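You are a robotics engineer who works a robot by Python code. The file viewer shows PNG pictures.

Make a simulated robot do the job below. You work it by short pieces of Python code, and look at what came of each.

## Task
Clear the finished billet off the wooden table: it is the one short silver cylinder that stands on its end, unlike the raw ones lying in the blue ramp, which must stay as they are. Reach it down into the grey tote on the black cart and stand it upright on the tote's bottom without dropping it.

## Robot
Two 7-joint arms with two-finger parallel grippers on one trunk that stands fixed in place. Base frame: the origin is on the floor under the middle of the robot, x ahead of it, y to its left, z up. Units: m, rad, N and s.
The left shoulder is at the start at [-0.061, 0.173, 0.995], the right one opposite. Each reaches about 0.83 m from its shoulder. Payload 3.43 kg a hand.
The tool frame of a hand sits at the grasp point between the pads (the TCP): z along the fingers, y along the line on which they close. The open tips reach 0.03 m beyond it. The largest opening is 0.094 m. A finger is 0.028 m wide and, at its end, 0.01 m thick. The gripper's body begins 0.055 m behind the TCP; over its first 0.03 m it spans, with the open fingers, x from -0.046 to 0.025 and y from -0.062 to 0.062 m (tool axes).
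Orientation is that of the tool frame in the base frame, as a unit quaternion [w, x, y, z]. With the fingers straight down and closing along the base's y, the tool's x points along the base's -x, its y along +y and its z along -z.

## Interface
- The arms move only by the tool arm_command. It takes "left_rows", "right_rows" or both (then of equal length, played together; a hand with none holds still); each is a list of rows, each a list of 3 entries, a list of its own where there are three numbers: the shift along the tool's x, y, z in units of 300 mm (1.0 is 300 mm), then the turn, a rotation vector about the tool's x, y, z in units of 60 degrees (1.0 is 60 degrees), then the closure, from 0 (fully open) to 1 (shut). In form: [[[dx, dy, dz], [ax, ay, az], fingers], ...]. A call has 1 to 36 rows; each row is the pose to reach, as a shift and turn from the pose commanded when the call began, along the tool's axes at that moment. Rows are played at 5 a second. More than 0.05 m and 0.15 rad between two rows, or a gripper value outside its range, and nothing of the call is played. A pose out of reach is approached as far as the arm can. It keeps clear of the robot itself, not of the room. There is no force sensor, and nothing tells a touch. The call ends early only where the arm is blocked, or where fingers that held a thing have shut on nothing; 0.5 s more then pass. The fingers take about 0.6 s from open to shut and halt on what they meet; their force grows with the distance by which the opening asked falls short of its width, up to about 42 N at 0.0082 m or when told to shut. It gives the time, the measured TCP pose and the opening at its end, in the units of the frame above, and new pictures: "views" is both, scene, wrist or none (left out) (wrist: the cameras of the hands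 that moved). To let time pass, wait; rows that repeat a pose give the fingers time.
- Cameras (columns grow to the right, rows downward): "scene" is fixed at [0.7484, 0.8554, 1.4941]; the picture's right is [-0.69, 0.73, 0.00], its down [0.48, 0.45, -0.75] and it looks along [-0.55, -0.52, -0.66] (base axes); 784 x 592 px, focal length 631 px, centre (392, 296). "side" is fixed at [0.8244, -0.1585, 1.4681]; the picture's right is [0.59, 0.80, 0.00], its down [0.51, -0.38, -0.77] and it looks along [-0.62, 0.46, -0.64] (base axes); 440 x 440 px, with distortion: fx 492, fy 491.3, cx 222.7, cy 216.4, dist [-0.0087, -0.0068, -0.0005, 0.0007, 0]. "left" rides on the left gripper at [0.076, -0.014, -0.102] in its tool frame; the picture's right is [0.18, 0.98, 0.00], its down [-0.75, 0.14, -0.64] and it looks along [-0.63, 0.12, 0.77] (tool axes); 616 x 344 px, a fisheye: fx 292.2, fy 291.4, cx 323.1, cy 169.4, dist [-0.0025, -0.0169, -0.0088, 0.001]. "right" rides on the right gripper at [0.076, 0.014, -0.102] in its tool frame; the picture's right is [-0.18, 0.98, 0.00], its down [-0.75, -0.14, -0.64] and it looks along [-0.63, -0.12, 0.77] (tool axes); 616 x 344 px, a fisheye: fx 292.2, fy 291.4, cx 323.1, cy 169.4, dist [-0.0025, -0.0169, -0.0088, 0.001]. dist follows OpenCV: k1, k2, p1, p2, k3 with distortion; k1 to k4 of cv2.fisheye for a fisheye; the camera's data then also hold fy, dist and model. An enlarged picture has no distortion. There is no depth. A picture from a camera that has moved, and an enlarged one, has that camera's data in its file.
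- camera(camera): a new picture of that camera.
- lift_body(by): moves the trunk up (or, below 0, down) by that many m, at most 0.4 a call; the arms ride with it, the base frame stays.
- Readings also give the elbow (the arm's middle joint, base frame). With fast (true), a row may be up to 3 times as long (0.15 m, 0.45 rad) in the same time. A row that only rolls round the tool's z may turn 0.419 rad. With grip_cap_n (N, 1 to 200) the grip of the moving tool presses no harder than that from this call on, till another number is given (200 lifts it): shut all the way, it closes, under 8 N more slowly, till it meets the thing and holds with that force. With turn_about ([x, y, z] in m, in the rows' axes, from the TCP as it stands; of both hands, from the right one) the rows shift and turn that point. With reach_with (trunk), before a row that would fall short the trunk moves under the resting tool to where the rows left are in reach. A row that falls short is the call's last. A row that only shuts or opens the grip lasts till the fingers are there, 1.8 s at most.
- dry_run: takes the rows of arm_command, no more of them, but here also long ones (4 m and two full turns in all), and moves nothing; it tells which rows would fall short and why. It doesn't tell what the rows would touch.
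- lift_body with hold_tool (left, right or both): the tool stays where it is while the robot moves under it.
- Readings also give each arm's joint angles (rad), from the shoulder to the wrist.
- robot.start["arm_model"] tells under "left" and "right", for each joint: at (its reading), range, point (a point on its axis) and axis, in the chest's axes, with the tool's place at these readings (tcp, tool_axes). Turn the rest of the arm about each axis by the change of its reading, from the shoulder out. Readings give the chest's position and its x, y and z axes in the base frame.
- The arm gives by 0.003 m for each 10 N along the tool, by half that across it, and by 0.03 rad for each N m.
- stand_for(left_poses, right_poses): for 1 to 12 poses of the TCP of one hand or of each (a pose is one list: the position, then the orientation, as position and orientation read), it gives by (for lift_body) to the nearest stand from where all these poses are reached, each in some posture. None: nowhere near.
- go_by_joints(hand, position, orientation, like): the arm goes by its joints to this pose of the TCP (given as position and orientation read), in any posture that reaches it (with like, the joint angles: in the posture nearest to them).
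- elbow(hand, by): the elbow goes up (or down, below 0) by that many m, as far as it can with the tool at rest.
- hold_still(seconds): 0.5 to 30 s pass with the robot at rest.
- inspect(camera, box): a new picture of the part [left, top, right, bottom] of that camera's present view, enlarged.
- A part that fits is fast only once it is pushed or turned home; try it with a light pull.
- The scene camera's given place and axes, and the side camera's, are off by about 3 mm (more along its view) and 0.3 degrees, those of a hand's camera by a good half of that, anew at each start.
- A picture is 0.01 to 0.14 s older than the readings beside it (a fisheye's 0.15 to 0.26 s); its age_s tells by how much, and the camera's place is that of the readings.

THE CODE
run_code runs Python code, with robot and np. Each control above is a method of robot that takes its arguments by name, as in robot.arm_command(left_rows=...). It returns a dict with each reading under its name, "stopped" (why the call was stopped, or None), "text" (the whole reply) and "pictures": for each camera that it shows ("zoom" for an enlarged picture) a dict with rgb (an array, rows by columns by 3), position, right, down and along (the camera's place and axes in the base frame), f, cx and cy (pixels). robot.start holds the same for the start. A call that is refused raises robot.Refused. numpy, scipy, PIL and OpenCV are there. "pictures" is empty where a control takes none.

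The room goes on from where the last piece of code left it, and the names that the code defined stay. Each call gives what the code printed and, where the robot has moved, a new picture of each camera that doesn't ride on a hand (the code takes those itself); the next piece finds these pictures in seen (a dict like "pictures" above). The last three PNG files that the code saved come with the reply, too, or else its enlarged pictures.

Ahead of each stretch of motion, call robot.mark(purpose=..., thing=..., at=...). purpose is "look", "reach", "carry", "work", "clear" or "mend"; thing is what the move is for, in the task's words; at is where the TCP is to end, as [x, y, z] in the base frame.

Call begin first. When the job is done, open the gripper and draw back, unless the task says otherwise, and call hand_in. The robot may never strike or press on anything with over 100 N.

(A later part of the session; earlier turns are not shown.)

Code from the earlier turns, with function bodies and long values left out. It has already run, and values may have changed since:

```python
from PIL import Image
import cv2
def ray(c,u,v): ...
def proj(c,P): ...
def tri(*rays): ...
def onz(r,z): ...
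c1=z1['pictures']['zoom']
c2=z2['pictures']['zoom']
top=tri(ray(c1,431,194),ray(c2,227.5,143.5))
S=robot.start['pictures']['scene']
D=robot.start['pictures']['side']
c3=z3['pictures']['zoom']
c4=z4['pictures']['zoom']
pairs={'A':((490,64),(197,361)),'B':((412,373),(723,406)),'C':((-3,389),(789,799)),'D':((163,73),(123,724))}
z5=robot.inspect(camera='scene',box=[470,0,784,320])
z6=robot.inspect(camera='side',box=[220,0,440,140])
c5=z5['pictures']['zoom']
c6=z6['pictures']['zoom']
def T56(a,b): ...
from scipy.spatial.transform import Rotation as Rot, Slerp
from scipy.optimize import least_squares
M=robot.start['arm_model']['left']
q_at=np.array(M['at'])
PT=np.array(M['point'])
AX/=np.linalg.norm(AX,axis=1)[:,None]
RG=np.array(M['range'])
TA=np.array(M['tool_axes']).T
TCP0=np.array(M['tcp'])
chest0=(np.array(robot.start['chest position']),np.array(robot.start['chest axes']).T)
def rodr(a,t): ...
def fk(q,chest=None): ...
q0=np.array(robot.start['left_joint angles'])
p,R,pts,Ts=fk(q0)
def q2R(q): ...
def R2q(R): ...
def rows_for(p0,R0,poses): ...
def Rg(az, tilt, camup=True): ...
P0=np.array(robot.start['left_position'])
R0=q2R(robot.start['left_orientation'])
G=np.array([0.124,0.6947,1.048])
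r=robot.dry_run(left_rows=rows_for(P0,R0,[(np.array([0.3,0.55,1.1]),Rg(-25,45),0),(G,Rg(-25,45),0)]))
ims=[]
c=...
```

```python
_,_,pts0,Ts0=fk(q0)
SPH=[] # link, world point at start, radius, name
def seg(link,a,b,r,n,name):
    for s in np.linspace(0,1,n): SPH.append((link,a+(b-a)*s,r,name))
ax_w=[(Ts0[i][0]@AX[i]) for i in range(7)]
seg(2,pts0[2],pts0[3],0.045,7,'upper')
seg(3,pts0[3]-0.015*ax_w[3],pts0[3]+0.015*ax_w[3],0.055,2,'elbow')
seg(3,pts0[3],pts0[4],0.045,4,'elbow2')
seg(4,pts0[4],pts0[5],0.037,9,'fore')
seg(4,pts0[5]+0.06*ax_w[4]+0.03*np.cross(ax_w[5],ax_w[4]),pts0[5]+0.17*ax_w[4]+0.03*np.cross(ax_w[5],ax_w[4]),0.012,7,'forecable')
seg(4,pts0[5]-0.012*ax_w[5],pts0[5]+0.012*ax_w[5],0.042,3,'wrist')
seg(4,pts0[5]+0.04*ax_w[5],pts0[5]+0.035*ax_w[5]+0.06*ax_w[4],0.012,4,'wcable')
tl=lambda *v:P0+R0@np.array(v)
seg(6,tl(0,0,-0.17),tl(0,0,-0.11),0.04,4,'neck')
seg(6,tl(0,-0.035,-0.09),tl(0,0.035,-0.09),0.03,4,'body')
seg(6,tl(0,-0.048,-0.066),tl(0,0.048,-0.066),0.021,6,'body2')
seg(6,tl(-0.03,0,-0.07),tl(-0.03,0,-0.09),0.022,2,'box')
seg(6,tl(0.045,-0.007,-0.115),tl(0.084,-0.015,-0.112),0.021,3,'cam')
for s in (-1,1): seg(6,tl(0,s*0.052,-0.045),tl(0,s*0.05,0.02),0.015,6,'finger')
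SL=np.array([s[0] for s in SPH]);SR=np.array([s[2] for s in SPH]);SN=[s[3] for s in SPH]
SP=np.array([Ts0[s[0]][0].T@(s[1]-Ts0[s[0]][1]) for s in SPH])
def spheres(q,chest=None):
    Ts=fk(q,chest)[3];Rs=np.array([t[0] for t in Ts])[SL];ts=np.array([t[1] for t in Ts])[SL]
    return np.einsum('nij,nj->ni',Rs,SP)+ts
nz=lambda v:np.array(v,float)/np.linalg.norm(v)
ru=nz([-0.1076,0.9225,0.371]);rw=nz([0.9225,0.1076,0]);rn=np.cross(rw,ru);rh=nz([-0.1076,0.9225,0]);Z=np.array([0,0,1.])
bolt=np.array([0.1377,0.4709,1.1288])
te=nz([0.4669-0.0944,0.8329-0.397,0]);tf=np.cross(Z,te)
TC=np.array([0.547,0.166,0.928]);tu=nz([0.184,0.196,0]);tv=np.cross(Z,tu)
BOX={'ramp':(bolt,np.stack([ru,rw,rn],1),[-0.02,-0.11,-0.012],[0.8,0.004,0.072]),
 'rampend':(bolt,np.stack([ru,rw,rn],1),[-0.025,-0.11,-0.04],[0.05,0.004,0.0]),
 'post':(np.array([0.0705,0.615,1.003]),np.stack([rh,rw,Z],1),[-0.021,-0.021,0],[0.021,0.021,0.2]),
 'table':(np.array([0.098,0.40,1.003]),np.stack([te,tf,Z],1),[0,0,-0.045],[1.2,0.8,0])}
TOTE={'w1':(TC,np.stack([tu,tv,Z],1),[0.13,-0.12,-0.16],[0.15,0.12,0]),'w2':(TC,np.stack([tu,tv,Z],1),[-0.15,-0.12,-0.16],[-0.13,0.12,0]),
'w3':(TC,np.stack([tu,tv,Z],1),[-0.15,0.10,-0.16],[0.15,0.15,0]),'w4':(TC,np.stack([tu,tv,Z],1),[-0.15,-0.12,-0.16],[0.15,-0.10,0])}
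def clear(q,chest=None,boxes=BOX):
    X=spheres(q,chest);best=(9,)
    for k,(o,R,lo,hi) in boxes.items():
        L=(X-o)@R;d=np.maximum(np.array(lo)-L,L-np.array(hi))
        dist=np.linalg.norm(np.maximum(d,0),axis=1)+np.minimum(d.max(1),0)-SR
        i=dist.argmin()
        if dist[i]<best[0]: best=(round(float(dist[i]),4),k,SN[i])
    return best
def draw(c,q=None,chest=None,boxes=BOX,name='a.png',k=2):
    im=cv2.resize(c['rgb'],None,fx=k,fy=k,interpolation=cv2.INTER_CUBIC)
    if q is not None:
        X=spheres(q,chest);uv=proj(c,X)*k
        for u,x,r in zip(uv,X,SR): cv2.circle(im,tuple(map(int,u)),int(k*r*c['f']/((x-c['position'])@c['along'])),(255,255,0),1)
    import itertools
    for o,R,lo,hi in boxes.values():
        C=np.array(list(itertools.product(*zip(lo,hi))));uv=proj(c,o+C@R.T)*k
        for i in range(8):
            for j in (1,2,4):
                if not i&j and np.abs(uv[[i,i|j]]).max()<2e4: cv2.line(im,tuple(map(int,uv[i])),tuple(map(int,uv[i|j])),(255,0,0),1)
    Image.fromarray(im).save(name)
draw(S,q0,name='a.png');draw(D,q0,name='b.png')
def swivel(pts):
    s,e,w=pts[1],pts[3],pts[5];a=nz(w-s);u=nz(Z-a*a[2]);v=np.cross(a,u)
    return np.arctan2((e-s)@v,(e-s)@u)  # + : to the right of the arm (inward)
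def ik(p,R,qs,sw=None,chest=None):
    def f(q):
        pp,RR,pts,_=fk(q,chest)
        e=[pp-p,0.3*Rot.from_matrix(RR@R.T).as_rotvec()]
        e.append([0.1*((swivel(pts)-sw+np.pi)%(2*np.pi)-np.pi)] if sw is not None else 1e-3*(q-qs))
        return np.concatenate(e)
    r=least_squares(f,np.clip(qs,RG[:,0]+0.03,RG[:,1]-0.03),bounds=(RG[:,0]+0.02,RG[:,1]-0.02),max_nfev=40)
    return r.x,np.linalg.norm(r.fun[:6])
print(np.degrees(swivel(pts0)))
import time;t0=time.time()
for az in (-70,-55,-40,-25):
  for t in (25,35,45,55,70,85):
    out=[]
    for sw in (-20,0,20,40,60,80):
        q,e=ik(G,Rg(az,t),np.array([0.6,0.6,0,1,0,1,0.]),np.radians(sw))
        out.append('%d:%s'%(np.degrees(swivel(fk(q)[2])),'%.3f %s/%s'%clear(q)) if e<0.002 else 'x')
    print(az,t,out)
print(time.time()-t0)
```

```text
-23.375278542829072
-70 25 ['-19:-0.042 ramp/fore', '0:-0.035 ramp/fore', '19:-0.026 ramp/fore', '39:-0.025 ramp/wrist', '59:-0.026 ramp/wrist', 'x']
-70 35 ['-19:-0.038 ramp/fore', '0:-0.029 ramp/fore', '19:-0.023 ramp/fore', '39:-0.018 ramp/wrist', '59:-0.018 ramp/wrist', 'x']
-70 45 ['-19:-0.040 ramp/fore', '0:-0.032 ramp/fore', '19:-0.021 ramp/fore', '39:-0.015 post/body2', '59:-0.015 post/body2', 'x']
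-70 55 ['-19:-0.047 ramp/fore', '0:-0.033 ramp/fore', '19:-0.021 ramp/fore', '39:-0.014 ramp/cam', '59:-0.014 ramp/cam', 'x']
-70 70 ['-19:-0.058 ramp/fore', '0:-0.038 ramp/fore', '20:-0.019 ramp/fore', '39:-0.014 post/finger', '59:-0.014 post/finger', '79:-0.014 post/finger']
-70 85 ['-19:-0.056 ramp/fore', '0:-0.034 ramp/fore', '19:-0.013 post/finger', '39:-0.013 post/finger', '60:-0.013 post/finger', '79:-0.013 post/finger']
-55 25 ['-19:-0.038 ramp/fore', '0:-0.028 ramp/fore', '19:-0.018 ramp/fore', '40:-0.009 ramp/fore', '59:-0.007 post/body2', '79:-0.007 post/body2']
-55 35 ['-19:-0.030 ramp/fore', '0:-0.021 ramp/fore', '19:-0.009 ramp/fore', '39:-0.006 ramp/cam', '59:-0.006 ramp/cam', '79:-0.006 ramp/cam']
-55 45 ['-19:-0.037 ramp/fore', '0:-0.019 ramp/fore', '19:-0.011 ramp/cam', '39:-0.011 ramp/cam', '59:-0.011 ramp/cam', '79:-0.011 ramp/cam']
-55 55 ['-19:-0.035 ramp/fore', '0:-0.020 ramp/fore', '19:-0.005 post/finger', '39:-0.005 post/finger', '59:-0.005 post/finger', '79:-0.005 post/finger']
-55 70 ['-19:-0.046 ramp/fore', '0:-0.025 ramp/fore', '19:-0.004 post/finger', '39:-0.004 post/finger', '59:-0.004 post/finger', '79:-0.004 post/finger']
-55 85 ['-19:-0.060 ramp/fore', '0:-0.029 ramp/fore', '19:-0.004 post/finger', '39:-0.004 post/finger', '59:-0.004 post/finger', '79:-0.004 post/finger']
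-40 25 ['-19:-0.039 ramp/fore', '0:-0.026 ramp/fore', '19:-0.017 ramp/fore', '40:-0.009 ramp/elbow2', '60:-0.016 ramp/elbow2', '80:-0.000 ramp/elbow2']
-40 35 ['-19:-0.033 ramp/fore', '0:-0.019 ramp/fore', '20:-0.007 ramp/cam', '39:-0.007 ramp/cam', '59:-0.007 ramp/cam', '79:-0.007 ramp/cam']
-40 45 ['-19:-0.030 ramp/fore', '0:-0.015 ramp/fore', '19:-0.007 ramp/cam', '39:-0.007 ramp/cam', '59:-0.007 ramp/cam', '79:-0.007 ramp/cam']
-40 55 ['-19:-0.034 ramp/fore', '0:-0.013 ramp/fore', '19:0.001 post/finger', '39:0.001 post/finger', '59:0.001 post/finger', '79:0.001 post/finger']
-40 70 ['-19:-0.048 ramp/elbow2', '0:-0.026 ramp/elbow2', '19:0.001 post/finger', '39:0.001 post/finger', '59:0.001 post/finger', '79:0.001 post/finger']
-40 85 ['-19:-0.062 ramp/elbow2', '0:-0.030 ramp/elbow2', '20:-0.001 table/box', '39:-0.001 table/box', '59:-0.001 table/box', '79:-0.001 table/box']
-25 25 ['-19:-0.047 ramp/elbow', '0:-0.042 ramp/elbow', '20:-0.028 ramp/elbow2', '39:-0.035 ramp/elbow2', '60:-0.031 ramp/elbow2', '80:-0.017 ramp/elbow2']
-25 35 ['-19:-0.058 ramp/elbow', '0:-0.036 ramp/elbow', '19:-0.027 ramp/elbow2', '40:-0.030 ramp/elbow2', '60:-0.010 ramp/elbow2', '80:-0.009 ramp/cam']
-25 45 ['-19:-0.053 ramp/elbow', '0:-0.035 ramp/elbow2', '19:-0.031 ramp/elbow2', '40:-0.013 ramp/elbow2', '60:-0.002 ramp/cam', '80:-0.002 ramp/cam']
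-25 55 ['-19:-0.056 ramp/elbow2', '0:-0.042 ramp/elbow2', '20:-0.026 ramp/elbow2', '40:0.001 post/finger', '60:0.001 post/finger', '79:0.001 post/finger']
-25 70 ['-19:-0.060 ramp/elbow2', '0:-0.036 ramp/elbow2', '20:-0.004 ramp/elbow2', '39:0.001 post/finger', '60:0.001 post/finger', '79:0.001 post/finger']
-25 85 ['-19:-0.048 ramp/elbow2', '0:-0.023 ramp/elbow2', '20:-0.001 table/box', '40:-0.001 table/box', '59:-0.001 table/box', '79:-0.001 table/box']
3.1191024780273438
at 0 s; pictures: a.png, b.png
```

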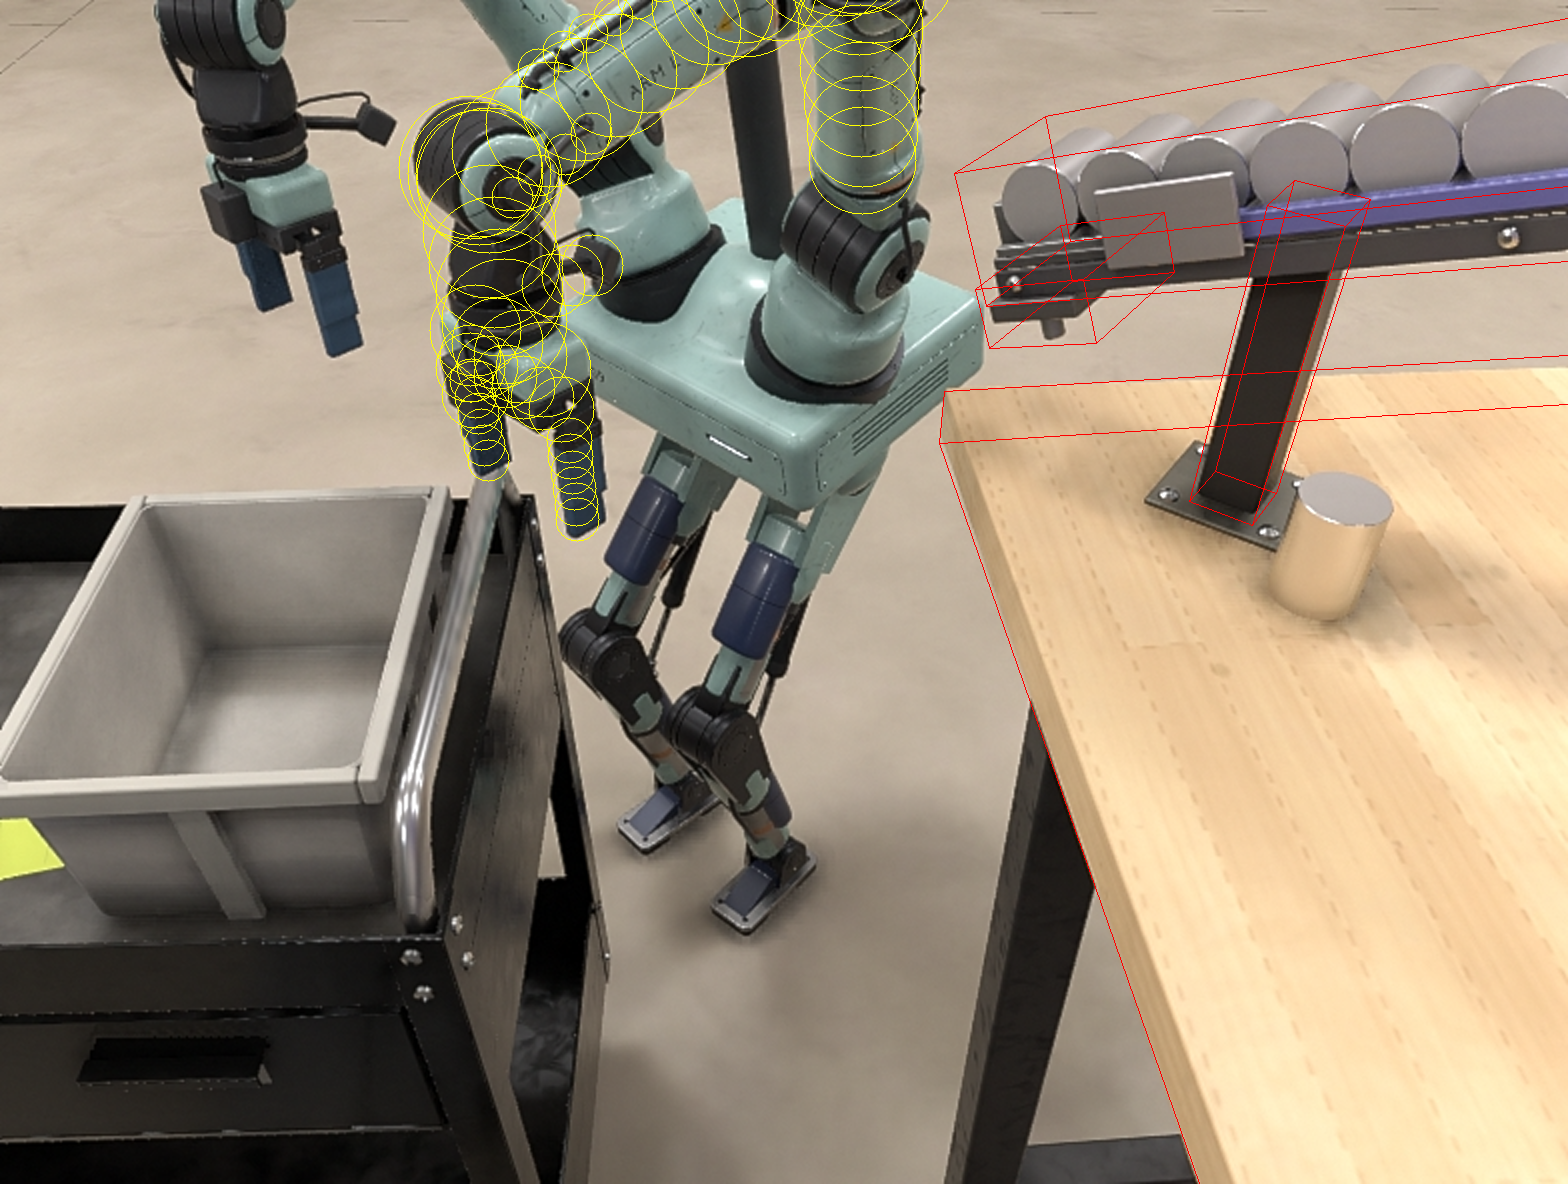

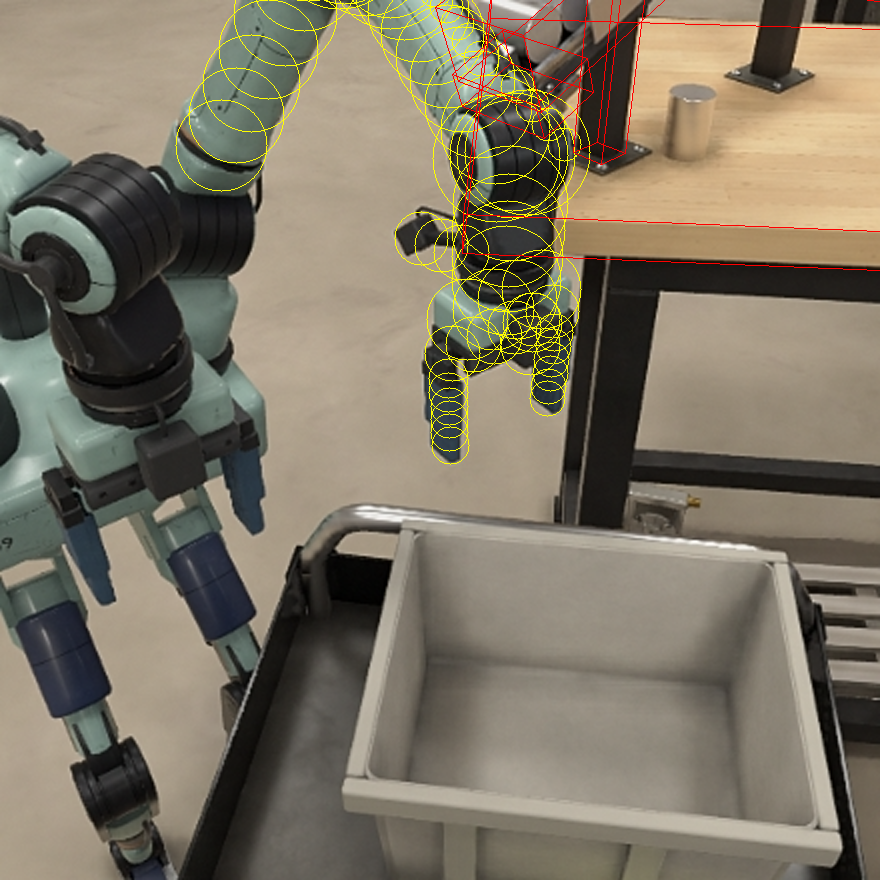

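```python
SPH=[s for s in SPH if s[3]!='finger']
gap=0.074
for s in (-1,1):
    for x in (-0.008,0.008):
        seg(6,tl(x,s*(gap/2+0.005),0.0),tl(x,s*(gap/2+0.005),0.025),0.007,4,'finger')
        seg(6,tl(x,s*(gap/2+0.008),-0.05),tl(x,s*(gap/2+0.008),-0.005),0.009,5,'finger')
SL=np.array([s[0] for s in SPH]);SR=np.array([s[2] for s in SPH]);SN=np.array([s[3] for s in SPH])
SP=np.array([Ts0[s[0]][0].T@(s[1]-Ts0[s[0]][1]) for s in SPH])
def clear2(q,chest=None,boxes=BOX):
    X=spheres(q,chest);res=[]
    for m in (SL<6,SL==6):
        best=(9,)
        for k,(o,R,lo,hi) in boxes.items():
            L=(X[m]-o)@R;d=np.maximum(np.array(lo)-L,L-np.array(hi))
            dist=np.linalg.norm(np.maximum(d,0),axis=1)+np.minimum(d.max(1),0)-SR[m]
            i=dist.argmin()
            if dist[i]<best[0]: best=(float(dist[i]),k,SN[m][i])
        res.append('%.3f %s/%s'%best)
    return res
def graspP(R,back=0.008,z=1.048): return np.array([0.124,0.6947,z])-back*R[:,2]
for cu in (False,True):
 for az in (-55,-48,-40,-32):
  for t in ((30,35,40,45,50) if not cu else (45,50,55,60)):
    out=[];R=Rg(az,t,cu)
    for sw in (20,40,60,80,100):
        q,e=ik(graspP(R),R,np.array([0.6,0.6,0,1,0,1,1. if cu else -1]),np.radians(sw))
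        if e>0.002: q,e=ik(graspP(R),R,np.array([0.6,0.6,0,1,0,1,-1. if cu else 1]),np.radians(sw))
        out.append('%d:%s'%(round(np.degrees(swivel(fk(q)[2]))),clear2(q)[0]) if e<0.002 else 'x')
        if sw==60: qq=q
    print(cu,az,t,clear2(qq)[1],out,np.round(qq,2))
```

```text
False -55 30 -0.005 post/body2 ['20:-0.008 ramp/fore', '40:0.002 ramp/fore', '60:0.005 ramp/wrist', '80:0.005 ramp/wrist', '100:0.005 ramp/wrist'] [ 0.1   0.68 -1.8   1.2   0.6   1.23  0.63]
False -55 35 -0.002 post/body2 ['20:-0.004 ramp/fore', '40:0.007 ramp/fore', '60:0.013 ramp/wrist', '80:0.013 ramp/wrist', '100:0.013 ramp/wrist'] [ 0.03  0.7  -1.83  1.26  0.54  1.13  0.67]
False -55 40 0.000 post/body2 ['20:-0.001 ramp/fore', '40:0.012 ramp/fore', '60:0.020 ramp/wrist', '80:0.020 ramp/wrist', '100:0.020 ramp/wrist'] [-0.02  0.73 -1.85  1.33  0.48  1.03  0.71]
False -55 45 0.003 post/body2 ['20:0.002 ramp/fore', '40:0.016 ramp/fore', '60:0.027 ramp/wrist', '80:0.027 ramp/wrist', '100:0.026 ramp/wrist'] [-0.07  0.76 -1.86  1.38  0.41  0.94  0.77]
False -55 50 0.005 post/body2 ['20:0.004 ramp/fore', '40:0.019 ramp/fore', '60:0.034 ramp/wrist', '80:0.033 ramp/wrist', '100:0.033 ramp/wrist'] [-0.11  0.78 -1.87  1.44  0.32  0.85  0.85]
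False -48 30 0.002 post/body2 ['20:-0.005 ramp/fore', '40:0.004 ramp/fore', '60:0.006 ramp/elbow2', '80:0.016 ramp/wrist', '100:0.016 ramp/wrist'] [ 0.16  0.68 -1.75  1.12  0.54  1.3   0.79]
False -48 35 0.006 post/body2 ['20:-0.000 ramp/fore', '40:0.011 ramp/fore', '60:0.016 ramp/elbow2', '80:0.026 ramp/wrist', '100:0.026 ramp/wrist'] [ 0.09  0.7  -1.78  1.18  0.48  1.21  0.83]
False -48 40 0.008 post/body2 ['20:0.003 ramp/fore', '40:0.016 ramp/fore', '60:0.028 ramp/elbow2', '80:0.035 ramp/wrist', '100:0.034 ramp/wrist'] [ 0.04  0.73 -1.79  1.23  0.4   1.13  0.88]
False -48 45 0.009 post/finger ['20:0.006 ramp/fore', '40:0.021 ramp/fore', '60:0.036 ramp/fore', '80:0.043 ramp/wrist', '100:0.043 ramp/wrist'] [-0.01  0.75 -1.8   1.29  0.32  1.05  0.94]
False -48 50 0.010 post/finger ['20:0.009 ramp/fore', '40:0.025 ramp/fore', '60:0.043 ramp/fore', '80:0.051 ramp/wrist', '100:0.050 ramp/wrist'] [-0.04  0.78 -1.8   1.33  0.24  0.97  1.01]
False -40 30 0.011 post/body2 ['20:-0.006 ramp/fore', '40:-0.001 ramp/elbow2', '60:-0.001 ramp/elbow2', '80:0.015 ramp/elbow2', '100:0.023 ramp/elbow2'] [ 0.24  0.68 -1.68  1.01  0.49  1.39  0.96]
False -40 35 0.011 post/finger ['20:-0.000 ramp/fore', '40:0.004 ramp/elbow2', '60:0.012 ramp/elbow2', '80:0.028 ramp/elbow2', '100:0.038 ramp/elbow2'] [ 0.18  0.71 -1.7   1.06  0.42  1.32  1.  ]
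False -40 40 0.011 post/finger ['20:0.003 ramp/fore', '40:0.009 ramp/elbow2', '60:0.022 ramp/elbow2', '80:0.041 ramp/elbow2', '100:0.050 ramp/wrist'] [ 0.13  0.73 -1.72  1.11  0.34  1.25  1.04]
False -40 45 0.011 post/finger ['20:0.007 ramp/elbow2', '40:0.015 ramp/elbow2', '60:0.033 ramp/elbow2', '80:0.054 ramp/elbow2', '100:0.059 ramp/wrist'] [ 0.09  0.75 -1.72  1.16  0.26  1.19  1.1 ]
False -40 50 0.012 post/finger ['20:0.006 ramp/elbow2', '40:0.021 ramp/elbow2', '60:0.044 ramp/elbow2', '80:0.064 ramp/fore', '100:0.068 ramp/wrist'] [ 0.05  0.78 -1.73  1.2   0.17  1.13  1.16]
False -32 30 0.012 post/finger ['20:-0.010 ramp/fore', '40:-0.017 ramp/elbow2', '60:-0.013 ramp/elbow2', '80:0.004 ramp/elbow2', '100:0.012 ramp/elbow2'] [ 0.34  0.69 -1.6   0.89  0.46  1.5   1.12]
False -32 35 0.012 post/finger ['20:-0.008 ramp/elbow2', '40:-0.012 ramp/elbow2', '60:0.000 ramp/elbow2', '80:0.018 ramp/elbow2', '100:0.026 rampend/elbow2'] [ 0.29  0.71 -1.62  0.93  0.38  1.45  1.15]
False -32 40 0.012 post/finger ['20:-0.008 ramp/elbow2', '40:-0.005 ramp/elbow2', '60:0.013 ramp/elbow2', '80:0.032 ramp/elbow2', '100:0.040 rampend/elbow2'] [ 0.24  0.73 -1.63  0.97  0.3   1.4   1.19]
False -32 45 0.012 post/finger ['20:-0.008 ramp/elbow2', '40:0.003 ramp/elbow2', '60:0.025 ramp/elbow2', '80:0.046 ramp/elbow2', '100:0.053 rampend/elbow2'] [ 0.2   0.75 -1.63  1.    0.21  1.35  1.24]
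False -32 50 0.013 post/finger ['20:-0.008 ramp/elbow2', '40:0.011 ramp/elbow2', '60:0.037 ramp/elbow2', '80:0.058 ramp/elbow2', '100:0.065 rampend/elbow2'] [ 0.17  0.78 -1.63  1.04  0.13  1.31  1.29]
True -55 45 -0.013 ramp/cam ['20:0.002 ramp/fore', '40:0.016 ramp/fore', '60:0.027 ramp/wrist', '80:0.027 ramp/wrist', '100:0.026 ramp/wrist'] [-0.07  0.76 -1.86  1.38  0.41  0.94 -2.37]
True -55 50 -0.008 ramp/cam ['20:0.004 ramp/fore', '40:0.019 ramp/fore', '60:0.034 ramp/wrist', '80:0.033 ramp/wrist', '100:0.033 ramp/wrist'] [-0.11  0.78 -1.87  1.44  0.32  0.85 -2.29]
True -55 55 -0.002 ramp/cam ['20:0.004 ramp/fore', '40:0.022 ramp/fore', '60:0.040 ramp/wrist', '80:0.039 ramp/wrist', '100:0.038 ramp/wrist'] [-0.14  0.81 -1.86  1.49  0.22  0.77 -2.19]
True -55 60 0.004 ramp/cam ['20:0.006 ramp/fore', '40:0.027 ramp/fore', '60:0.046 ramp/wrist', '80:0.044 ramp/wrist', '100:0.043 ramp/wrist'] [-0.17  0.84 -1.85  1.53  0.1   0.7  -2.08]
True -48 45 -0.010 ramp/cam ['20:0.006 ramp/fore', '40:0.020 ramp/fore', '60:0.035 ramp/fore', '80:0.043 ramp/wrist', '100:0.042 ramp/wrist'] [-0.01  0.75 -1.8   1.29  0.32  1.05 -2.2 ]
True -48 50 -0.003 ramp/cam ['20:0.009 ramp/fore', '40:0.024 ramp/fore', '60:0.043 ramp/fore', '80:0.051 ramp/wrist', '100:0.050 ramp/wrist'] [-0.04  0.78 -1.8   1.33  0.24  0.97 -2.13]
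True -48 55 0.004 ramp/cam ['20:0.010 ramp/fore', '40:0.029 ramp/fore', '60:0.051 ramp/fore', '80:0.058 ramp/wrist', '100:0.057 ramp/wrist'] [-0.07  0.81 -1.8   1.38  0.14  0.91 -2.04]
True -48 60 0.010 post/finger ['20:0.011 ramp/fore', '40:0.034 ramp/fore', '60:0.058 ramp/fore', '80:0.064 ramp/wrist', '100:0.063 ramp/wrist'] [-0.09  0.83 -1.79  1.41  0.03  0.85 -1.94]
True -40 45 -0.006 ramp/cam ['20:0.007 ramp/elbow2', '40:0.015 ramp/elbow2', '60:0.033 ramp/elbow2', '80:0.054 ramp/elbow2', '100:0.059 ramp/wrist'] [ 0.09  0.75 -1.72  1.16  0.26  1.19 -2.04]
True -40 50 0.003 ramp/cam ['20:0.006 ramp/elbow2', '40:0.021 ramp/elbow2', '60:0.044 ramp/elbow2', '80:0.064 ramp/fore', '100:0.068 ramp/wrist'] [ 0.05  0.78 -1.73  1.2   0.17  1.13 -1.98]
True -40 55 0.011 ramp/cam ['20:0.005 ramp/elbow2', '40:0.027 ramp/elbow2', '60:0.054 ramp/elbow2', '80:0.073 ramp/fore', '100:0.077 ramp/wrist'] [ 0.03  0.8  -1.72  1.23  0.08  1.09 -1.91]
True -40 60 0.012 post/finger ['20:0.006 ramp/elbow2', '40:0.034 ramp/elbow2', '60:0.064 ramp/elbow2', '80:0.081 ramp/fore', '100:0.084 ramp/wrist'] [ 0.01  0.83 -1.71  1.27 -0.02  1.04 -1.83]
True -32 45 -0.002 ramp/cam ['20:-0.008 ramp/elbow2', '40:0.003 ramp/elbow2', '60:0.025 ramp/elbow2', '80:0.046 ramp/elbow2', '100:0.053 rampend/elbow2'] [ 0.2   0.75 -1.63  1.    0.21  1.35 -1.91]
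True -32 50 0.008 ramp/cam ['20:-0.008 ramp/elbow2', '40:0.011 ramp/elbow2', '60:0.037 ramp/elbow2', '80:0.058 ramp/elbow2', '100:0.065 rampend/elbow2'] [ 0.17  0.78 -1.63  1.04  0.13  1.31 -1.86]
True -32 55 0.014 post/finger ['20:-0.007 ramp/elbow2', '40:0.019 ramp/elbow2', '60:0.048 ramp/elbow2', '80:0.068 ramp/elbow2', '100:0.076 rampend/elbow2'] [ 0.15  0.8  -1.63  1.07  0.04  1.27 -1.8 ]
True -32 60 0.014 post/finger ['20:-0.005 ramp/elbow2', '40:0.027 ramp/elbow2', '60:0.058 ramp/elbow2', '80:0.079 ramp/elbow2', '100:0.086 rampend/elbow2'] [ 0.13  0.83 -1.62  1.09 -0.04  1.24 -1.74]
at 0 s; pictures: none, as the robot has not moved
```

```python
RIGHT={'rhand':(np.array([0.3616,-0.0346,1.0231]),np.eye(3),[-0.10,-0.065,-0.03],[0.046,0.065,0.25]),
       'rfore':(np.array([0.3616,-0.0346,1.228]),np.stack([nz([-0.2534,-0.1568,0.04]),nz([0.1568,-0.2534,0]),np.cross(nz([-0.2534,-0.1568,0.04]),nz([0.1568,-0.2534,0]))],1),[0,-0.05,-0.05],[0.35,0.05,0.06])}
azT=np.degrees(np.arctan2(-tu[1],-tu[0]));print(azT)
for t in (40,43,45):
  for az in (azT,azT-12,azT-24):
    for d in (0.04,0.055):
        R=Rg(az,t,False);h=nz([R[0,2],R[1,2],0]);b=TC+d*h;b[2]=0.776+0.045;p=b-0.008*R[:,2]
        out=[]
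        for sw in (-25,0,25,50):
            q,e=ik(p,R,q0,np.radians(sw));out.append((sw,round(e,3),clear(q,boxes=RIGHT)[0]))
            if sw==0: c=clear2(q,boxes=TOTE);qq=q
        print(t,round(az),d,c,out,np.round(qq,2))
RG_=Rg(-42,44,False)
for pre in ([0.25,0.56,1.10],[0.22,0.60,1.10],[0.23,0.59,1.12],[0.2,0.626,1.10]):
    pre=np.array(pre)
    print(pre,[(sw,clear2(ik(pre,RG_,np.array([0.6,0.6,0,1,0,1,1.]),np.radians(sw))[0])[0]) for sw in (-25,0,25,65)])
    q,e=ik(pre,RG_,np.array([0.1,0.7,-1.7,1.1,0.3,1.2,1.1]),np.radians(65));print(q,e)
    for s in np.linspace(0,1,11):
        qq=q0+(q-q0)*s
        print('   ',round(s,1),fk(qq)[0],clear(qq,boxes={**BOX,**TOTE,**RIGHT}))
```

```text
-133.19126067750793
40 -133 0.04 ['0.012 w2/wrist', '0.007 w2/cam'] [(-25, np.float64(0.0), 0.0482), (0, np.float64(0.0), 0.0378), (25, np.float64(0.0), -0.0081), (50, np.float64(0.0), -0.052)] [-0.43  0.95 -0.46  1.24 -0.95  0.7   1.65]
40 -133 0.055 ['0.020 w2/wrist', '0.022 w2/cam'] [(-25, np.float64(0.0), 0.0629), (0, np.float64(0.0), 0.0428), (25, np.float64(0.0), -0.003), (50, np.float64(0.0), -0.0404)] [-0.39  0.97 -0.45  1.18 -0.92  0.71  1.59]
40 -145 0.04 ['0.013 w2/wrist', '0.007 w2/cam'] [(-25, np.float64(0.0), 0.0515), (0, np.float64(0.0), 0.0486), (25, np.float64(0.0), -0.002), (50, np.float64(0.0), -0.05)] [-0.43  0.9  -0.47  1.33 -1.02  0.53  1.55]
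40 -145 0.055 ['0.021 w2/wrist', '0.021 w2/cam'] [(-25, np.float64(0.0), 0.0652), (0, np.float64(0.0), 0.0507), (25, np.float64(0.0), 0.0011), (50, np.float64(0.0), -0.0391)] [-0.39  0.93 -0.46  1.26 -0.96  0.53  1.47]
40 -157 0.04 ['0.016 w2/wrist', '0.010 w2/cam'] [(-25, np.float64(0.0), 0.0626), (0, np.float64(0.0), 0.0587), (25, np.float64(0.0), 0.0064), (50, np.float64(0.0), -0.044)] [-0.42  0.86 -0.48  1.4  -1.05  0.35  1.41]
40 -157 0.055 ['0.025 w2/wrist', '0.024 w2/cam'] [(-25, np.float64(0.0), 0.0732), (0, np.float64(0.0), 0.0592), (25, np.float64(0.0), 0.0054), (50, np.float64(0.0), -0.0343)] [-0.39  0.89 -0.47  1.32 -0.95  0.37  1.29]
43 -133 0.04 ['0.002 w2/wrist', '0.006 w2/cam'] [(-25, np.float64(0.0), 0.0423), (0, np.float64(0.0), 0.031), (25, np.float64(0.0), -0.0137), (50, np.float64(0.0), -0.0557)] [-0.44  0.96 -0.46  1.27 -1.06  0.7   1.76]
43 -133 0.055 ['0.009 w2/wrist', '0.021 w2/cam'] [(-25, np.float64(0.0), 0.0567), (0, np.float64(0.0), 0.0398), (25, np.float64(0.0), -0.0045), (50, np.float64(0.0), -0.047)] [-0.41  0.97 -0.45  1.21 -1.03  0.7   1.7 ]
43 -145 0.04 ['0.003 w2/wrist', '0.005 w2/cam'] [(-25, np.float64(0.0), 0.0467), (0, np.float64(0.0), 0.0424), (25, np.float64(0.0), -0.0069), (50, np.float64(0.0), -0.051)] [-0.44  0.91 -0.47  1.37 -1.17  0.52  1.71]
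43 -145 0.055 ['0.011 w2/wrist', '0.019 w2/cam'] [(-25, np.float64(0.0), 0.0598), (0, np.float64(0.0), 0.0484), (25, np.float64(0.0), -0.0), (50, np.float64(0.0), -0.0453)] [-0.41  0.93 -0.46  1.3  -1.12  0.52  1.63]
43 -157 0.04 ['0.006 w2/wrist', '0.009 w2/cam'] [(-25, np.float64(0.0), 0.0598), (0, np.float64(0.0), 0.0573), (25, np.float64(0.0), 0.0024), (50, np.float64(0.0), -0.0478)] [-0.43  0.86 -0.49  1.44 -1.3   0.34  1.66]
43 -157 0.055 ['0.015 w2/wrist', '0.022 w2/cam'] [(-25, np.float64(0.0), 0.0697), (0, np.float64(0.0), 0.0578), (25, np.float64(0.0), 0.0043), (50, np.float64(0.0), -0.0398)] [-0.4   0.89 -0.47  1.37 -1.19  0.35  1.53]
45 -133 0.04 ['-0.005 w2/wrist', '0.005 w2/cam'] [(-25, np.float64(0.0), 0.0394), (0, np.float64(0.0), 0.0256), (25, np.float64(0.0), -0.0173), (50, np.float64(0.0), -0.0597)] [-0.45  0.96 -0.46  1.28 -1.13  0.71  1.83]
45 -133 0.055 ['0.002 w2/wrist', '0.020 w2/cam'] [(-25, np.float64(0.0), 0.0534), (0, np.float64(0.0), 0.0369), (25, np.float64(0.0), -0.0075), (50, np.float64(0.0), -0.0511)] [-0.41  0.98 -0.45  1.23 -1.1   0.71  1.77]
45 -145 0.04 ['-0.004 w2/wrist', '0.004 w2/cam'] [(-25, np.float64(0.0), 0.0444), (0, np.float64(0.0), 0.0376), (25, np.float64(0.0), -0.01), (50, np.float64(0.0), -0.0546)] [-0.45  0.91 -0.47  1.39 -1.28  0.52  1.81]
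45 -145 0.055 ['0.003 w2/wrist', '0.019 w2/cam'] [(-25, np.float64(0.0), 0.0571), (0, np.float64(0.0), 0.0469), (25, np.float64(0.0), -0.0016), (50, np.float64(0.0), -0.0491)] [-0.41  0.93 -0.46  1.32 -1.22  0.52  1.73]
45 -157 0.04 ['0.000 w2/wrist', '0.008 w2/cam'] [(-25, np.float64(0.0), 0.0588), (0, np.float64(0.0), 0.0548), (25, np.float64(0.0), -0.0001), (50, np.float64(0.0), -0.0454)] [-0.44  0.86 -0.49  1.47 -1.46  0.35  1.82]
45 -157 0.055 ['0.008 w2/wrist', '0.021 w2/cam'] [(-25, np.float64(0.0), 0.0681), (0, np.float64(0.0), 0.0568), (25, np.float64(0.0), 0.0038), (50, np.float64(0.0), -0.0432)] [-0.4   0.89 -0.47  1.39 -1.36  0.34  1.7 ]
[0.25 0.56 1.1 ] [(-25, '0.020 ramp/elbow'), (0, '0.073 ramp/elbow'), (25, '0.107 ramp/elbow2'), (65, '0.139 ramp/fore')]
[-0.29    0.8548 -1.9061  1.0873  0.237   1.4996  1.2417] 1.2295620568790553e-12
    0.0 [0.3552 0.2418 0.9932] (0.034, 'w3', np.str_('finger'))
    0.1 [0.3511 0.2892 0.9641] (0.0334, 'w3', np.str_('finger'))
    0.2 [0.3409 0.3359 0.9412] (0.0633, 'w3', np.str_('finger'))
    0.3 [0.3263 0.3815 0.9265] (0.0871, 'ramp', np.str_('elbow'))
    0.4 [0.3089 0.4248 0.9214] (0.0867, 'ramp', np.str_('elbow2'))
    0.5 [0.2908 0.4648 0.927 ] (0.0567, 'table', np.str_('finger'))
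    0.6 [0.274  0.5001 0.9434] (0.0239, 'table', np.str_('finger'))
    0.7 [0.2602 0.5289 0.9704] (-0.0056, 'table', np.str_('finger'))
    0.8 [0.251  0.5496 1.0067] (-0.008, 'table', np.str_('finger'))
    0.9 [0.2474 0.5605 1.0507] (0.0103, 'table', np.str_('finger'))
    1.0 [0.25 0.56 1.1 ] (0.0664, 'table', np.str_('finger'))
[0.22 0.6  1.1 ] [(-25, '0.007 ramp/elbow'), (0, '0.054 ramp/elbow2'), (25, '0.080 ramp/elbow2'), (65, '0.109 ramp/fore')]
[-0.1889  0.8184 -1.8945  1.0816  0.2618  1.4384  1.1696] 1.3523148407507194e-08
    0.0 [0.3552 0.2418 0.9932] (0.034, 'w3', np.str_('finger'))
    0.1 [0.3514 0.2928 0.9644] (0.0355, 'w3', np.str_('finger'))
    0.2 [0.3407 0.3434 0.9416] (0.0686, 'w3', np.str_('finger'))
    0.3 [0.3245 0.393  0.9267] (0.0825, 'ramp', np.str_('elbow2'))
    0.4 [0.3046 0.4404 0.9213] (0.075, 'ramp', np.str_('elbow2'))
    0.5 [0.283  0.4843 0.9265] (0.0383, 'table', np.str_('finger'))
    0.6 [0.2619 0.5234 0.9426] (0.0016, 'table', np.str_('finger'))
    0.7 [0.2433 0.5561 0.9694] (-0.0284, 'table', np.str_('finger'))
    0.8 [0.2291 0.5808 1.0058] (-0.0267, 'table', np.str_('finger'))
    0.9 [0.221  0.5959 1.0501] (0.0088, 'table', np.str_('finger'))
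    1.0 [0.22 0.6  1.1 ] (0.0551, 'rampend', np.str_('finger'))
[0.23 0.59 1.12] [(-25, '0.012 ramp/elbow'), (0, '0.059 ramp/elbow'), (25, '0.088 ramp/elbow2'), (65, '0.116 ramp/fore')]
[-0.1914  0.7971 -1.8932  0.9978  0.2411  1.5166  1.1817] 5.048426716987149e-13
    0.0 [0.3552 0.2418 0.9932] (0.034, 'w3', np.str_('finger'))
    0.1 [0.3522 0.2943 0.9675] (0.0367, 'w3', np.str_('finger'))
    0.2 [0.3421 0.3463 0.9478] (0.0708, 'w3', np.str_('finger'))
    0.3 [0.3266 0.3966 0.9361] (0.0825, 'ramp', np.str_('elbow2'))
    0.4 [0.3075 0.4442 0.9338] (0.0749, 'ramp', np.str_('elbow2'))
    0.5 [0.2869 0.4876 0.9419] (0.0379, 'table', np.str_('finger'))
    0.6 [0.2668 0.5254 0.9605] (-0.0018, 'table', np.str_('finger'))
    0.7 [0.2494 0.556  0.9893] (-0.0255, 'table', np.str_('finger'))
    0.8 [0.2366 0.5778 1.0268] (-0.0124, 'table', np.str_('finger'))
    0.9 [0.2298 0.5895 1.0712] (0.0301, 'table', np.str_('finger'))
    1.0 [0.23 0.59 1.12] (0.0581, 'rampend', np.str_('finger'))
[0.2   0.626 1.1  ] [(-25, '-0.002 ramp/elbow'), (0, '0.043 ramp/elbow2'), (25, '0.062 ramp/elbow2'), (65, '0.089 ramp/fore')]
[-0.109   0.794  -1.875   1.0619  0.2807  1.4064  1.125 ] 4.418032746661004e-09
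    0.0 [0.3552 0.2418 0.9932] (0.034, 'w3', np.str_('finger'))
    0.1 [0.3518 0.2954 0.965 ] (0.0369, 'w3', np.str_('finger'))
    0.2 [0.3409 0.3489 0.9425] (0.0723, 'w3', np.str_('finger'))
    0.3 [0.3238 0.4013 0.9278] (0.0769, 'ramp', np.str_('elbow2'))
    0.4 [0.3023 0.4515 0.9225] (0.067, 'ramp', np.str_('elbow2'))
    0.5 [0.2784 0.4981 0.9276] (0.0261, 'table', np.str_('finger'))
    0.6 [0.2543 0.5396 0.9435] (-0.0148, 'table', np.str_('finger'))
    0.7 [0.2324 0.5747 0.9701] (-0.0284, 'table', np.str_('finger'))
    0.8 [0.2149 0.6016 1.0063] (-0.0263, 'table', np.str_('finger'))
    0.9 [0.2036 0.6191 1.0504] (0.0095, 'table', np.str_('finger'))
    1.0 [0.2   0.626 1.1  ] (0.0489, 'ramp', np.str_('body2'))
at 0 s; pictures: none, as the robot has not moved
```

```python
from scipy.interpolate import CubicSpline
ALL={**BOX,**TOTE,**RIGHT}
for t in (35,37,39):
    for az in (-41,-44,-47):
        R=Rg(az,t,False)
        print(t,az,[(sw,clear2(ik(graspP(R),R,np.array([0.1,0.7,-1.7,1.1,0.3,1.2,1.1]),np.radians(sw))[0])) for sw in (60,80)],ik(graspP(R),R,np.array([0.1,0.7,-1.7,1.1,0.3,1.2,1.1]),np.radians(85))[0])
    R=Rg(-150,t,False);h=nz([R[0,2],R[1,2],0]);b=TC+0.055*h;b[2]=0.776+0.045;p=b-0.008*R[:,2]
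    print('tote',clear2(ik(p,R,q0,0)[0],boxes=TOTE))
RGr=Rg(-43,38,False)
def ease(n):
    s=np.linspace(0,1,2001);v=np.minimum(1,np.minimum(s,1-s)/0.25);v=v*v*(3-2*v);c=np.cumsum(v);c/=c[-1]
    return np.interp(np.arange(1,n+1)/n,s,c)
def bez(P,s):
    P=[np.array(p,float) for p in P]
    while len(P)>1: P=[a+(b-a)*s for a,b in zip(P,P[1:])]
    return P[0]
def path(P,Ra,Rb,ga,gb,n):
    sl=Slerp([0,1],Rot.from_matrix([Ra,Rb]))
    return [(bez(P,s),sl(min(s,1)).as_matrix(),ga+(gb-ga)*s) for s in ease(n)]
def sim(poses,q,boxes=ALL,chest=None,every=3):
    for i,(p,R,g) in enumerate(poses):
        q,e=ik(p,R,q,chest=chest)
        if i%every==0 or i==len(poses)-1: print(i,p,'sw %.0f'%np.degrees(swivel(fk(q,chest)[2])),np.round(q,2),round(e,4),clear2(q,chest,boxes))
    return q
V1=np.array([0.26,0.50,1.14])
leg1=path([P0,P0+[-0.015,0.06,0.08],V1],R0,RGr,0,0.213,24)
q1=sim(leg1,q0)
print(robot.dry_run(left_rows=rows_for(P0,R0,leg1))['text'])
pre=np.array([0.215,0.60,1.125])
q,e=ik(pre,RGr,np.array([0.1,0.7,-1.7,1.1,0.3,1.2,1.1]),np.radians(80));print(q,e)
for s in np.linspace(0,1,11):
    qq=q1+(q-q1)*s
    print('   ',round(s,1),fk(qq)[0],clear2(qq,boxes=ALL))
```

```text
35 -41 [(60, ['0.012 ramp/elbow2', '0.011 post/finger']), (80, ['0.029 ramp/elbow2', '0.011 post/finger'])] [ 0.2564  0.9102 -2.0312  1.0802  0.8327  1.4414  0.7859]
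35 -44 [(60, ['0.014 ramp/elbow2', '0.010 post/body2']), (80, ['0.030 ramp/elbow2', '0.010 post/body2'])] [ 0.2328  0.9157 -2.0488  1.1239  0.8563  1.4078  0.7182]
35 -47 [(60, ['0.016 ramp/elbow2', '0.007 post/body2']), (80, ['0.027 ramp/wrist', '0.007 post/body2'])] [ 0.2115  0.9208 -2.0652  1.1651  0.8821  1.3769  0.6495]
tote ['0.041 w2/wrist', '0.026 w2/cam']
37 -41 [(60, ['0.016 ramp/elbow2', '0.011 post/finger']), (80, ['0.034 ramp/elbow2', '0.011 post/finger'])] [ 0.2369  0.9225 -2.0354  1.0999  0.807   1.4102  0.7951]
37 -44 [(60, ['0.018 ramp/elbow2', '0.011 post/finger']), (80, ['0.035 ramp/elbow2', '0.011 post/finger'])] [ 0.2127  0.9282 -2.0532  1.145   0.8321  1.3745  0.7273]
37 -47 [(60, ['0.020 ramp/elbow2', '0.008 post/body2']), (80, ['0.031 ramp/wrist', '0.008 post/body2'])] [ 0.1909  0.9335 -2.0699  1.1876  0.8597  1.3416  0.6581]
tote ['0.033 w2/wrist', '0.024 w2/cam']
39 -41 [(60, ['0.021 ramp/elbow2', '0.011 post/finger']), (80, ['0.039 ramp/elbow2', '0.011 post/finger'])] [ 0.2185  0.9349 -2.0387  1.119   0.781   1.3793  0.8056]
39 -44 [(60, ['0.023 ramp/elbow2', '0.011 post/finger']), (80, ['0.040 ramp/wrist', '0.011 post/finger'])] [ 0.1938  0.9409 -2.0567  1.1654  0.8077  1.3414  0.7377]
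39 -47 [(60, ['0.025 ramp/elbow2', '0.009 post/body2']), (80, ['0.035 ramp/wrist', '0.009 post/body2'])] [ 0.1715  0.9465 -2.0736  1.2093  0.8372  1.3065  0.6681]
tote ['0.026 w2/wrist', '0.022 w2/cam']
0 [0.3551 0.2424 0.9935] sw -23 [-0.02  0.15  0.06  1.68 -0.39  1.21  0.17] 0.0 ['0.094 ramp/elbow', '0.034 w3/finger']
3 [0.3528 0.2507 1.0038] sw -24 [-0.04  0.13  0.05  1.68 -0.45  1.22  0.34] 0.0 ['0.095 ramp/elbow', '0.044 w3/finger']
6 [0.3452 0.2757 1.0283] sw -24 [-0.08  0.09  0.03  1.67 -0.57  1.3   0.74] 0.0 ['0.097 ramp/elbow', '0.071 w3/finger']
9 [0.3336 0.3098 1.0536] sw -25 [-0.1   0.07  0.01  1.63 -0.69  1.42  1.1 ] 0.0 ['0.098 ramp/elbow', '0.107 w3/finger']
12 [0.3183 0.3515 1.0781] sw -24 [-0.09  0.07 -0.03  1.55 -0.77  1.55  1.41] 0.0 ['0.096 ramp/elbow', '0.145 ramp/body2']
15 [0.2994 0.4009 1.102 ] sw -23 [-0.05  0.09 -0.09  1.44 -0.83  1.68  1.65] 0.0 ['0.092 ramp/elbow', '0.110 rampend/finger']
18 [0.2772 0.4573 1.1249] sw -20 [ 0.01  0.14 -0.17  1.26 -0.85  1.79  1.83] 0.0 ['0.084 ramp/elbow', '0.078 rampend/finger']
21 [0.2616 0.496  1.1386] sw -16 [ 0.08  0.2  -0.24  1.1  -0.85  1.85  1.9 ] 0.0 ['0.074 ramp/elbow', '0.068 ramp/finger']
23 [0.26 0.5  1.14] sw -16 [ 0.09  0.21 -0.24  1.09 -0.85  1.85  1.91] 0.0 ['0.073 ramp/elbow', '0.068 ramp/finger']
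every row is in reach
[-0.0804  0.8565 -2.1032  0.9851  0.5724  1.5972  0.9778] 1.556327707590987e-09
    0.0 [0.26 0.5  1.14] ['0.073 ramp/elbow', '0.068 ramp/finger']
    0.1 [0.2491 0.5141 1.1068] ['0.068 ramp/elbow', '0.058 rampend/finger']
    0.2 [0.2367 0.5266 1.0807] ['0.064 ramp/elbow', '0.040 table/finger']
    0.3 [0.2242 0.5382 1.0618] ['0.057 ramp/elbow2', '0.017 table/finger']
    0.4 [0.2128 0.5496 1.05  ] ['0.052 ramp/elbow2', '0.004 table/finger']
    0.5 [0.2034 0.5608 1.0453] ['0.052 ramp/elbow2', '-0.001 table/finger']
    0.6 [0.1969 0.5719 1.0477] ['0.055 ramp/elbow2', '0.002 table/finger']
    0.7 [0.1941 0.5825 1.0571] ['0.062 ramp/elbow2', '0.013 table/finger']
    0.8 [0.1956 0.5916 1.0734] ['0.071 ramp/elbow2', '0.032 table/finger']
    0.9 [0.2024 0.5979 1.0963] ['0.084 ramp/elbow2', '0.041 rampend/finger']
    1.0 [0.215 0.6   1.125] ['0.101 ramp/elbow2', '0.045 ramp/finger']
at 0 s; pictures: scene, side
```

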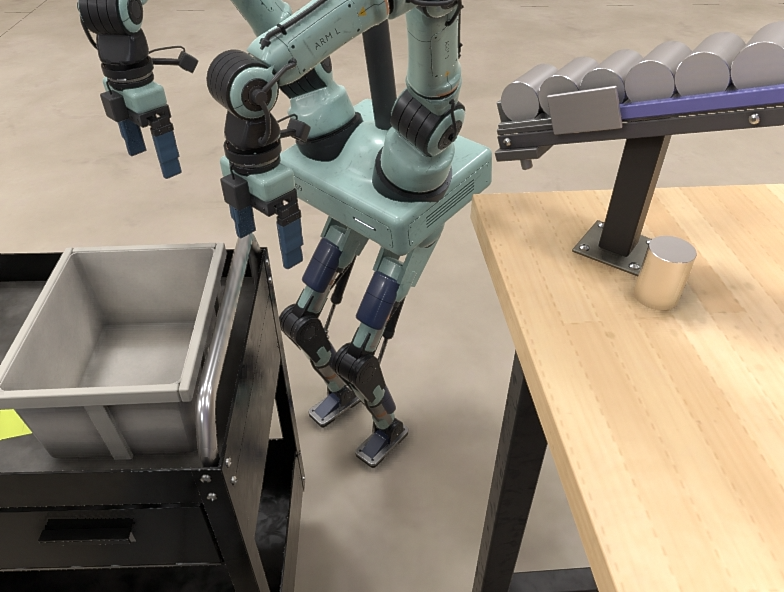

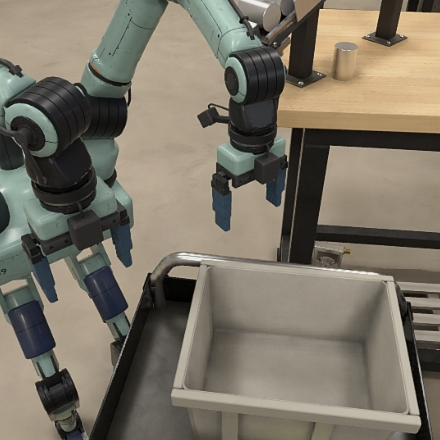

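```python
for V in ([0.27,0.48,1.16],[0.28,0.52,1.16],[0.26,0.54,1.17],[0.28,0.50,1.19],[0.29,0.48,1.14]):
  for t,az in ((38,-43),(30,-55),(38,-60)):
    for sw in (60,75):
        V=np.array(V);R=Rg(az,t,False)
        q,e=ik(V,R,np.array([0.1,0.7,-1.7,1.1,0.3,1.2,1.1]),np.radians(sw))
        qs=[q0+(q-q0)*s for s in np.linspace(0,1,31)]
        print(V,t,az,sw,round(e,4),np.round(q,2),'minz %.3f'%min(fk(x)[0][2] for x in qs),min(clear(x) for x in qs),min(clear(x,boxes=TOTE)[0] for x in qs),min(clear(x,boxes=RIGHT)[0] for x in qs))
print('handle',tri(ray(c3,470,400),ray(c4,690/2,385/2)),tri(ray(c3,556,42),ray(c4,125/2,333/2)))
```

```text
[0.27 0.48 1.16] 38 -43 60 0.0 [-0.51  0.77 -1.96  1.    0.17  1.72  1.29] minz 0.952 (0.0425, 'table', np.str_('finger')) 0.0294 0.1115
[0.27 0.48 1.16] 38 -43 75 0.0 [-0.44  0.88 -2.14  1.    0.38  1.76  1.17] minz 0.937 (0.0211, 'table', np.str_('finger')) 0.0282 0.1047
[0.27 0.48 1.16] 30 -55 60 0.0 [-0.61  0.75 -2.08  1.11  0.33  1.63  1.06] minz 0.945 (0.0432, 'table', np.str_('finger')) 0.0281 0.1064
[0.27 0.48 1.16] 30 -55 75 0.0 [-0.51  0.87 -2.23  1.11  0.54  1.69  0.93] minz 0.930 (0.022, 'table', np.str_('finger')) 0.0276 0.0973
[0.27 0.48 1.16] 38 -60 60 0.0 [-0.7   0.81 -2.1   1.23  0.22  1.47  1.03] minz 0.932 (0.0416, 'table', np.str_('finger')) 0.025 0.0837
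[0.27 0.48 1.16] 38 -60 75 0.0 [-0.6   0.93 -2.25  1.23  0.45  1.52  0.88] minz 0.916 (0.0197, 'table', np.str_('finger')) 0.0252 0.0696
[0.28 0.52 1.16] 38 -43 60 0.0 [-0.27  0.73 -1.82  0.77  0.2   1.79  1.29] minz 0.967 (0.0322, 'table', np.str_('finger')) 0.0315 0.1428
[0.28 0.52 1.16] 38 -43 75 0.0 [-0.23  0.82 -2.03  0.77  0.42  1.82  1.19] minz 0.954 (0.0125, 'table', np.str_('finger')) 0.0305 0.1428
[0.28 0.52 1.16] 30 -55 60 0.0 [-0.39  0.71 -1.94  0.91  0.36  1.67  1.06] minz 0.959 (0.0315, 'table', np.str_('finger')) 0.0306 0.1428
[0.28 0.52 1.16] 30 -55 75 0.0 [-0.31  0.8  -2.13  0.91  0.58  1.73  0.95] minz 0.946 (0.0109, 'table', np.str_('finger')) 0.0295 0.1428
[0.28 0.52 1.16] 38 -60 60 0.0 [-0.52  0.76 -2.    1.06  0.26  1.5   1.01] minz 0.944 (0.0275, 'table', np.str_('finger')) 0.0277 0.1153
[0.28 0.52 1.16] 38 -60 75 0.0 [-0.43  0.87 -2.17  1.06  0.49  1.55  0.88] minz 0.929 (0.0054, 'table', np.str_('finger')) 0.0275 0.1087
[0.26 0.54 1.17] 38 -43 60 0.0 [-0.23  0.7  -1.83  0.76  0.2   1.77  1.23] minz 0.969 (0.0196, 'table', np.str_('finger')) 0.032 0.1428
[0.26 0.54 1.17] 38 -43 75 0.0 [-0.19  0.78 -2.04  0.76  0.43  1.8   1.14] minz 0.957 (0.0004, 'table', np.str_('finger')) 0.031 0.1428
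[0.26 0.54 1.17] 30 -55 60 0.0 [-0.34  0.67 -1.96  0.89  0.37  1.67  1.  ] minz 0.963 (0.0178, 'table', np.str_('finger')) 0.0312 0.1428
[0.26 0.54 1.17] 30 -55 75 0.0 [-0.26  0.77 -2.14  0.89  0.59  1.73  0.9 ] minz 0.950 (-0.0034, 'table', np.str_('finger')) 0.0302 0.1428
[0.26 0.54 1.17] 38 -60 60 0.0 [-0.48  0.73 -2.03  1.05  0.27  1.49  0.95] minz 0.947 (0.0119, 'table', np.str_('finger')) 0.029 0.129
[0.26 0.54 1.17] 38 -60 75 0.0 [-0.39  0.83 -2.19  1.05  0.5   1.54  0.82] minz 0.931 (-0.0104, 'table', np.str_('finger')) 0.028 0.1238
[0.28 0.5  1.19] 38 -43 60 0.0 [-0.28  0.69 -1.81  0.65  0.17  1.9   1.29] minz 0.978 (0.0466, 'table', np.str_('finger')) 0.0329 0.1428
[0.28 0.5  1.19] 38 -43 75 0.0 [-0.24  0.77 -2.03  0.65  0.39  1.92  1.2 ] minz 0.968 (0.0261, 'table', np.str_('finger')) 0.032 0.1428
[0.28 0.5  1.19] 30 -55 60 0.0 [-0.41  0.67 -1.96  0.81  0.33  1.78  1.08] minz 0.971 (0.0465, 'table', np.str_('finger')) 0.0319 0.1428
[0.28 0.5  1.19] 30 -55 75 0.0 [-0.34  0.76 -2.15  0.81  0.55  1.82  0.98] minz 0.959 (0.0245, 'table', np.str_('finger')) 0.0309 0.1428
[0.28 0.5  1.19] 38 -60 60 0.0 [-0.56  0.73 -2.03  0.98  0.22  1.6   1.02] minz 0.957 (0.0424, 'table', np.str_('finger')) 0.0297 0.1174
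[0.28 0.5  1.19] 38 -60 75 0.0 [-0.47  0.83 -2.2   0.98  0.45  1.64  0.9 ] minz 0.942 (0.0187, 'table', np.str_('finger')) 0.0287 0.1102
[0.29 0.48 1.14] 38 -43 60 0.0 [-0.46  0.8  -1.89  0.97  0.2   1.72  1.34] minz 0.949 (0.0504, 'table', np.str_('finger')) 0.0287 0.112
[0.29 0.48 1.14] 38 -43 75 0.0 [-0.4   0.9  -2.09  0.97  0.41  1.76  1.22] minz 0.935 (0.0306, 'table', np.str_('finger')) 0.028 0.1062
[0.29 0.48 1.14] 30 -55 60 0.0 [-0.56  0.78 -2.01  1.09  0.35  1.61  1.11] minz 0.942 (0.0515, 'table', np.str_('finger')) 0.0271 0.104
[0.29 0.48 1.14] 30 -55 75 0.0 [-0.47  0.89 -2.18  1.09  0.56  1.67  0.98] minz 0.927 (0.0322, 'table', np.str_('finger')) 0.0271 0.0957
[0.29 0.48 1.14] 38 -60 60 0.0 [-0.66  0.83 -2.03  1.2   0.24  1.46  1.07] minz 0.929 (0.0493, 'table', np.str_('finger')) 0.0242 0.0805
[0.29 0.48 1.14] 38 -60 75 0.0 [-0.56  0.95 -2.19  1.2   0.46  1.51  0.93] minz 0.912 (0.0292, 'table', np.str_('finger')) 0.0241 0.0678
handle (array([0.5388, 0.3535, 0.9075]), [np.float64(0.004818742477440471), np.float64(0.004818742477440496)]) (array([0.3216, 0.1308, 0.9104]), [np.float64(0.0004883568294957684), np.float64(0.0004883568294959549)])
at 0 s; pictures: none, as the robot has not moved
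```

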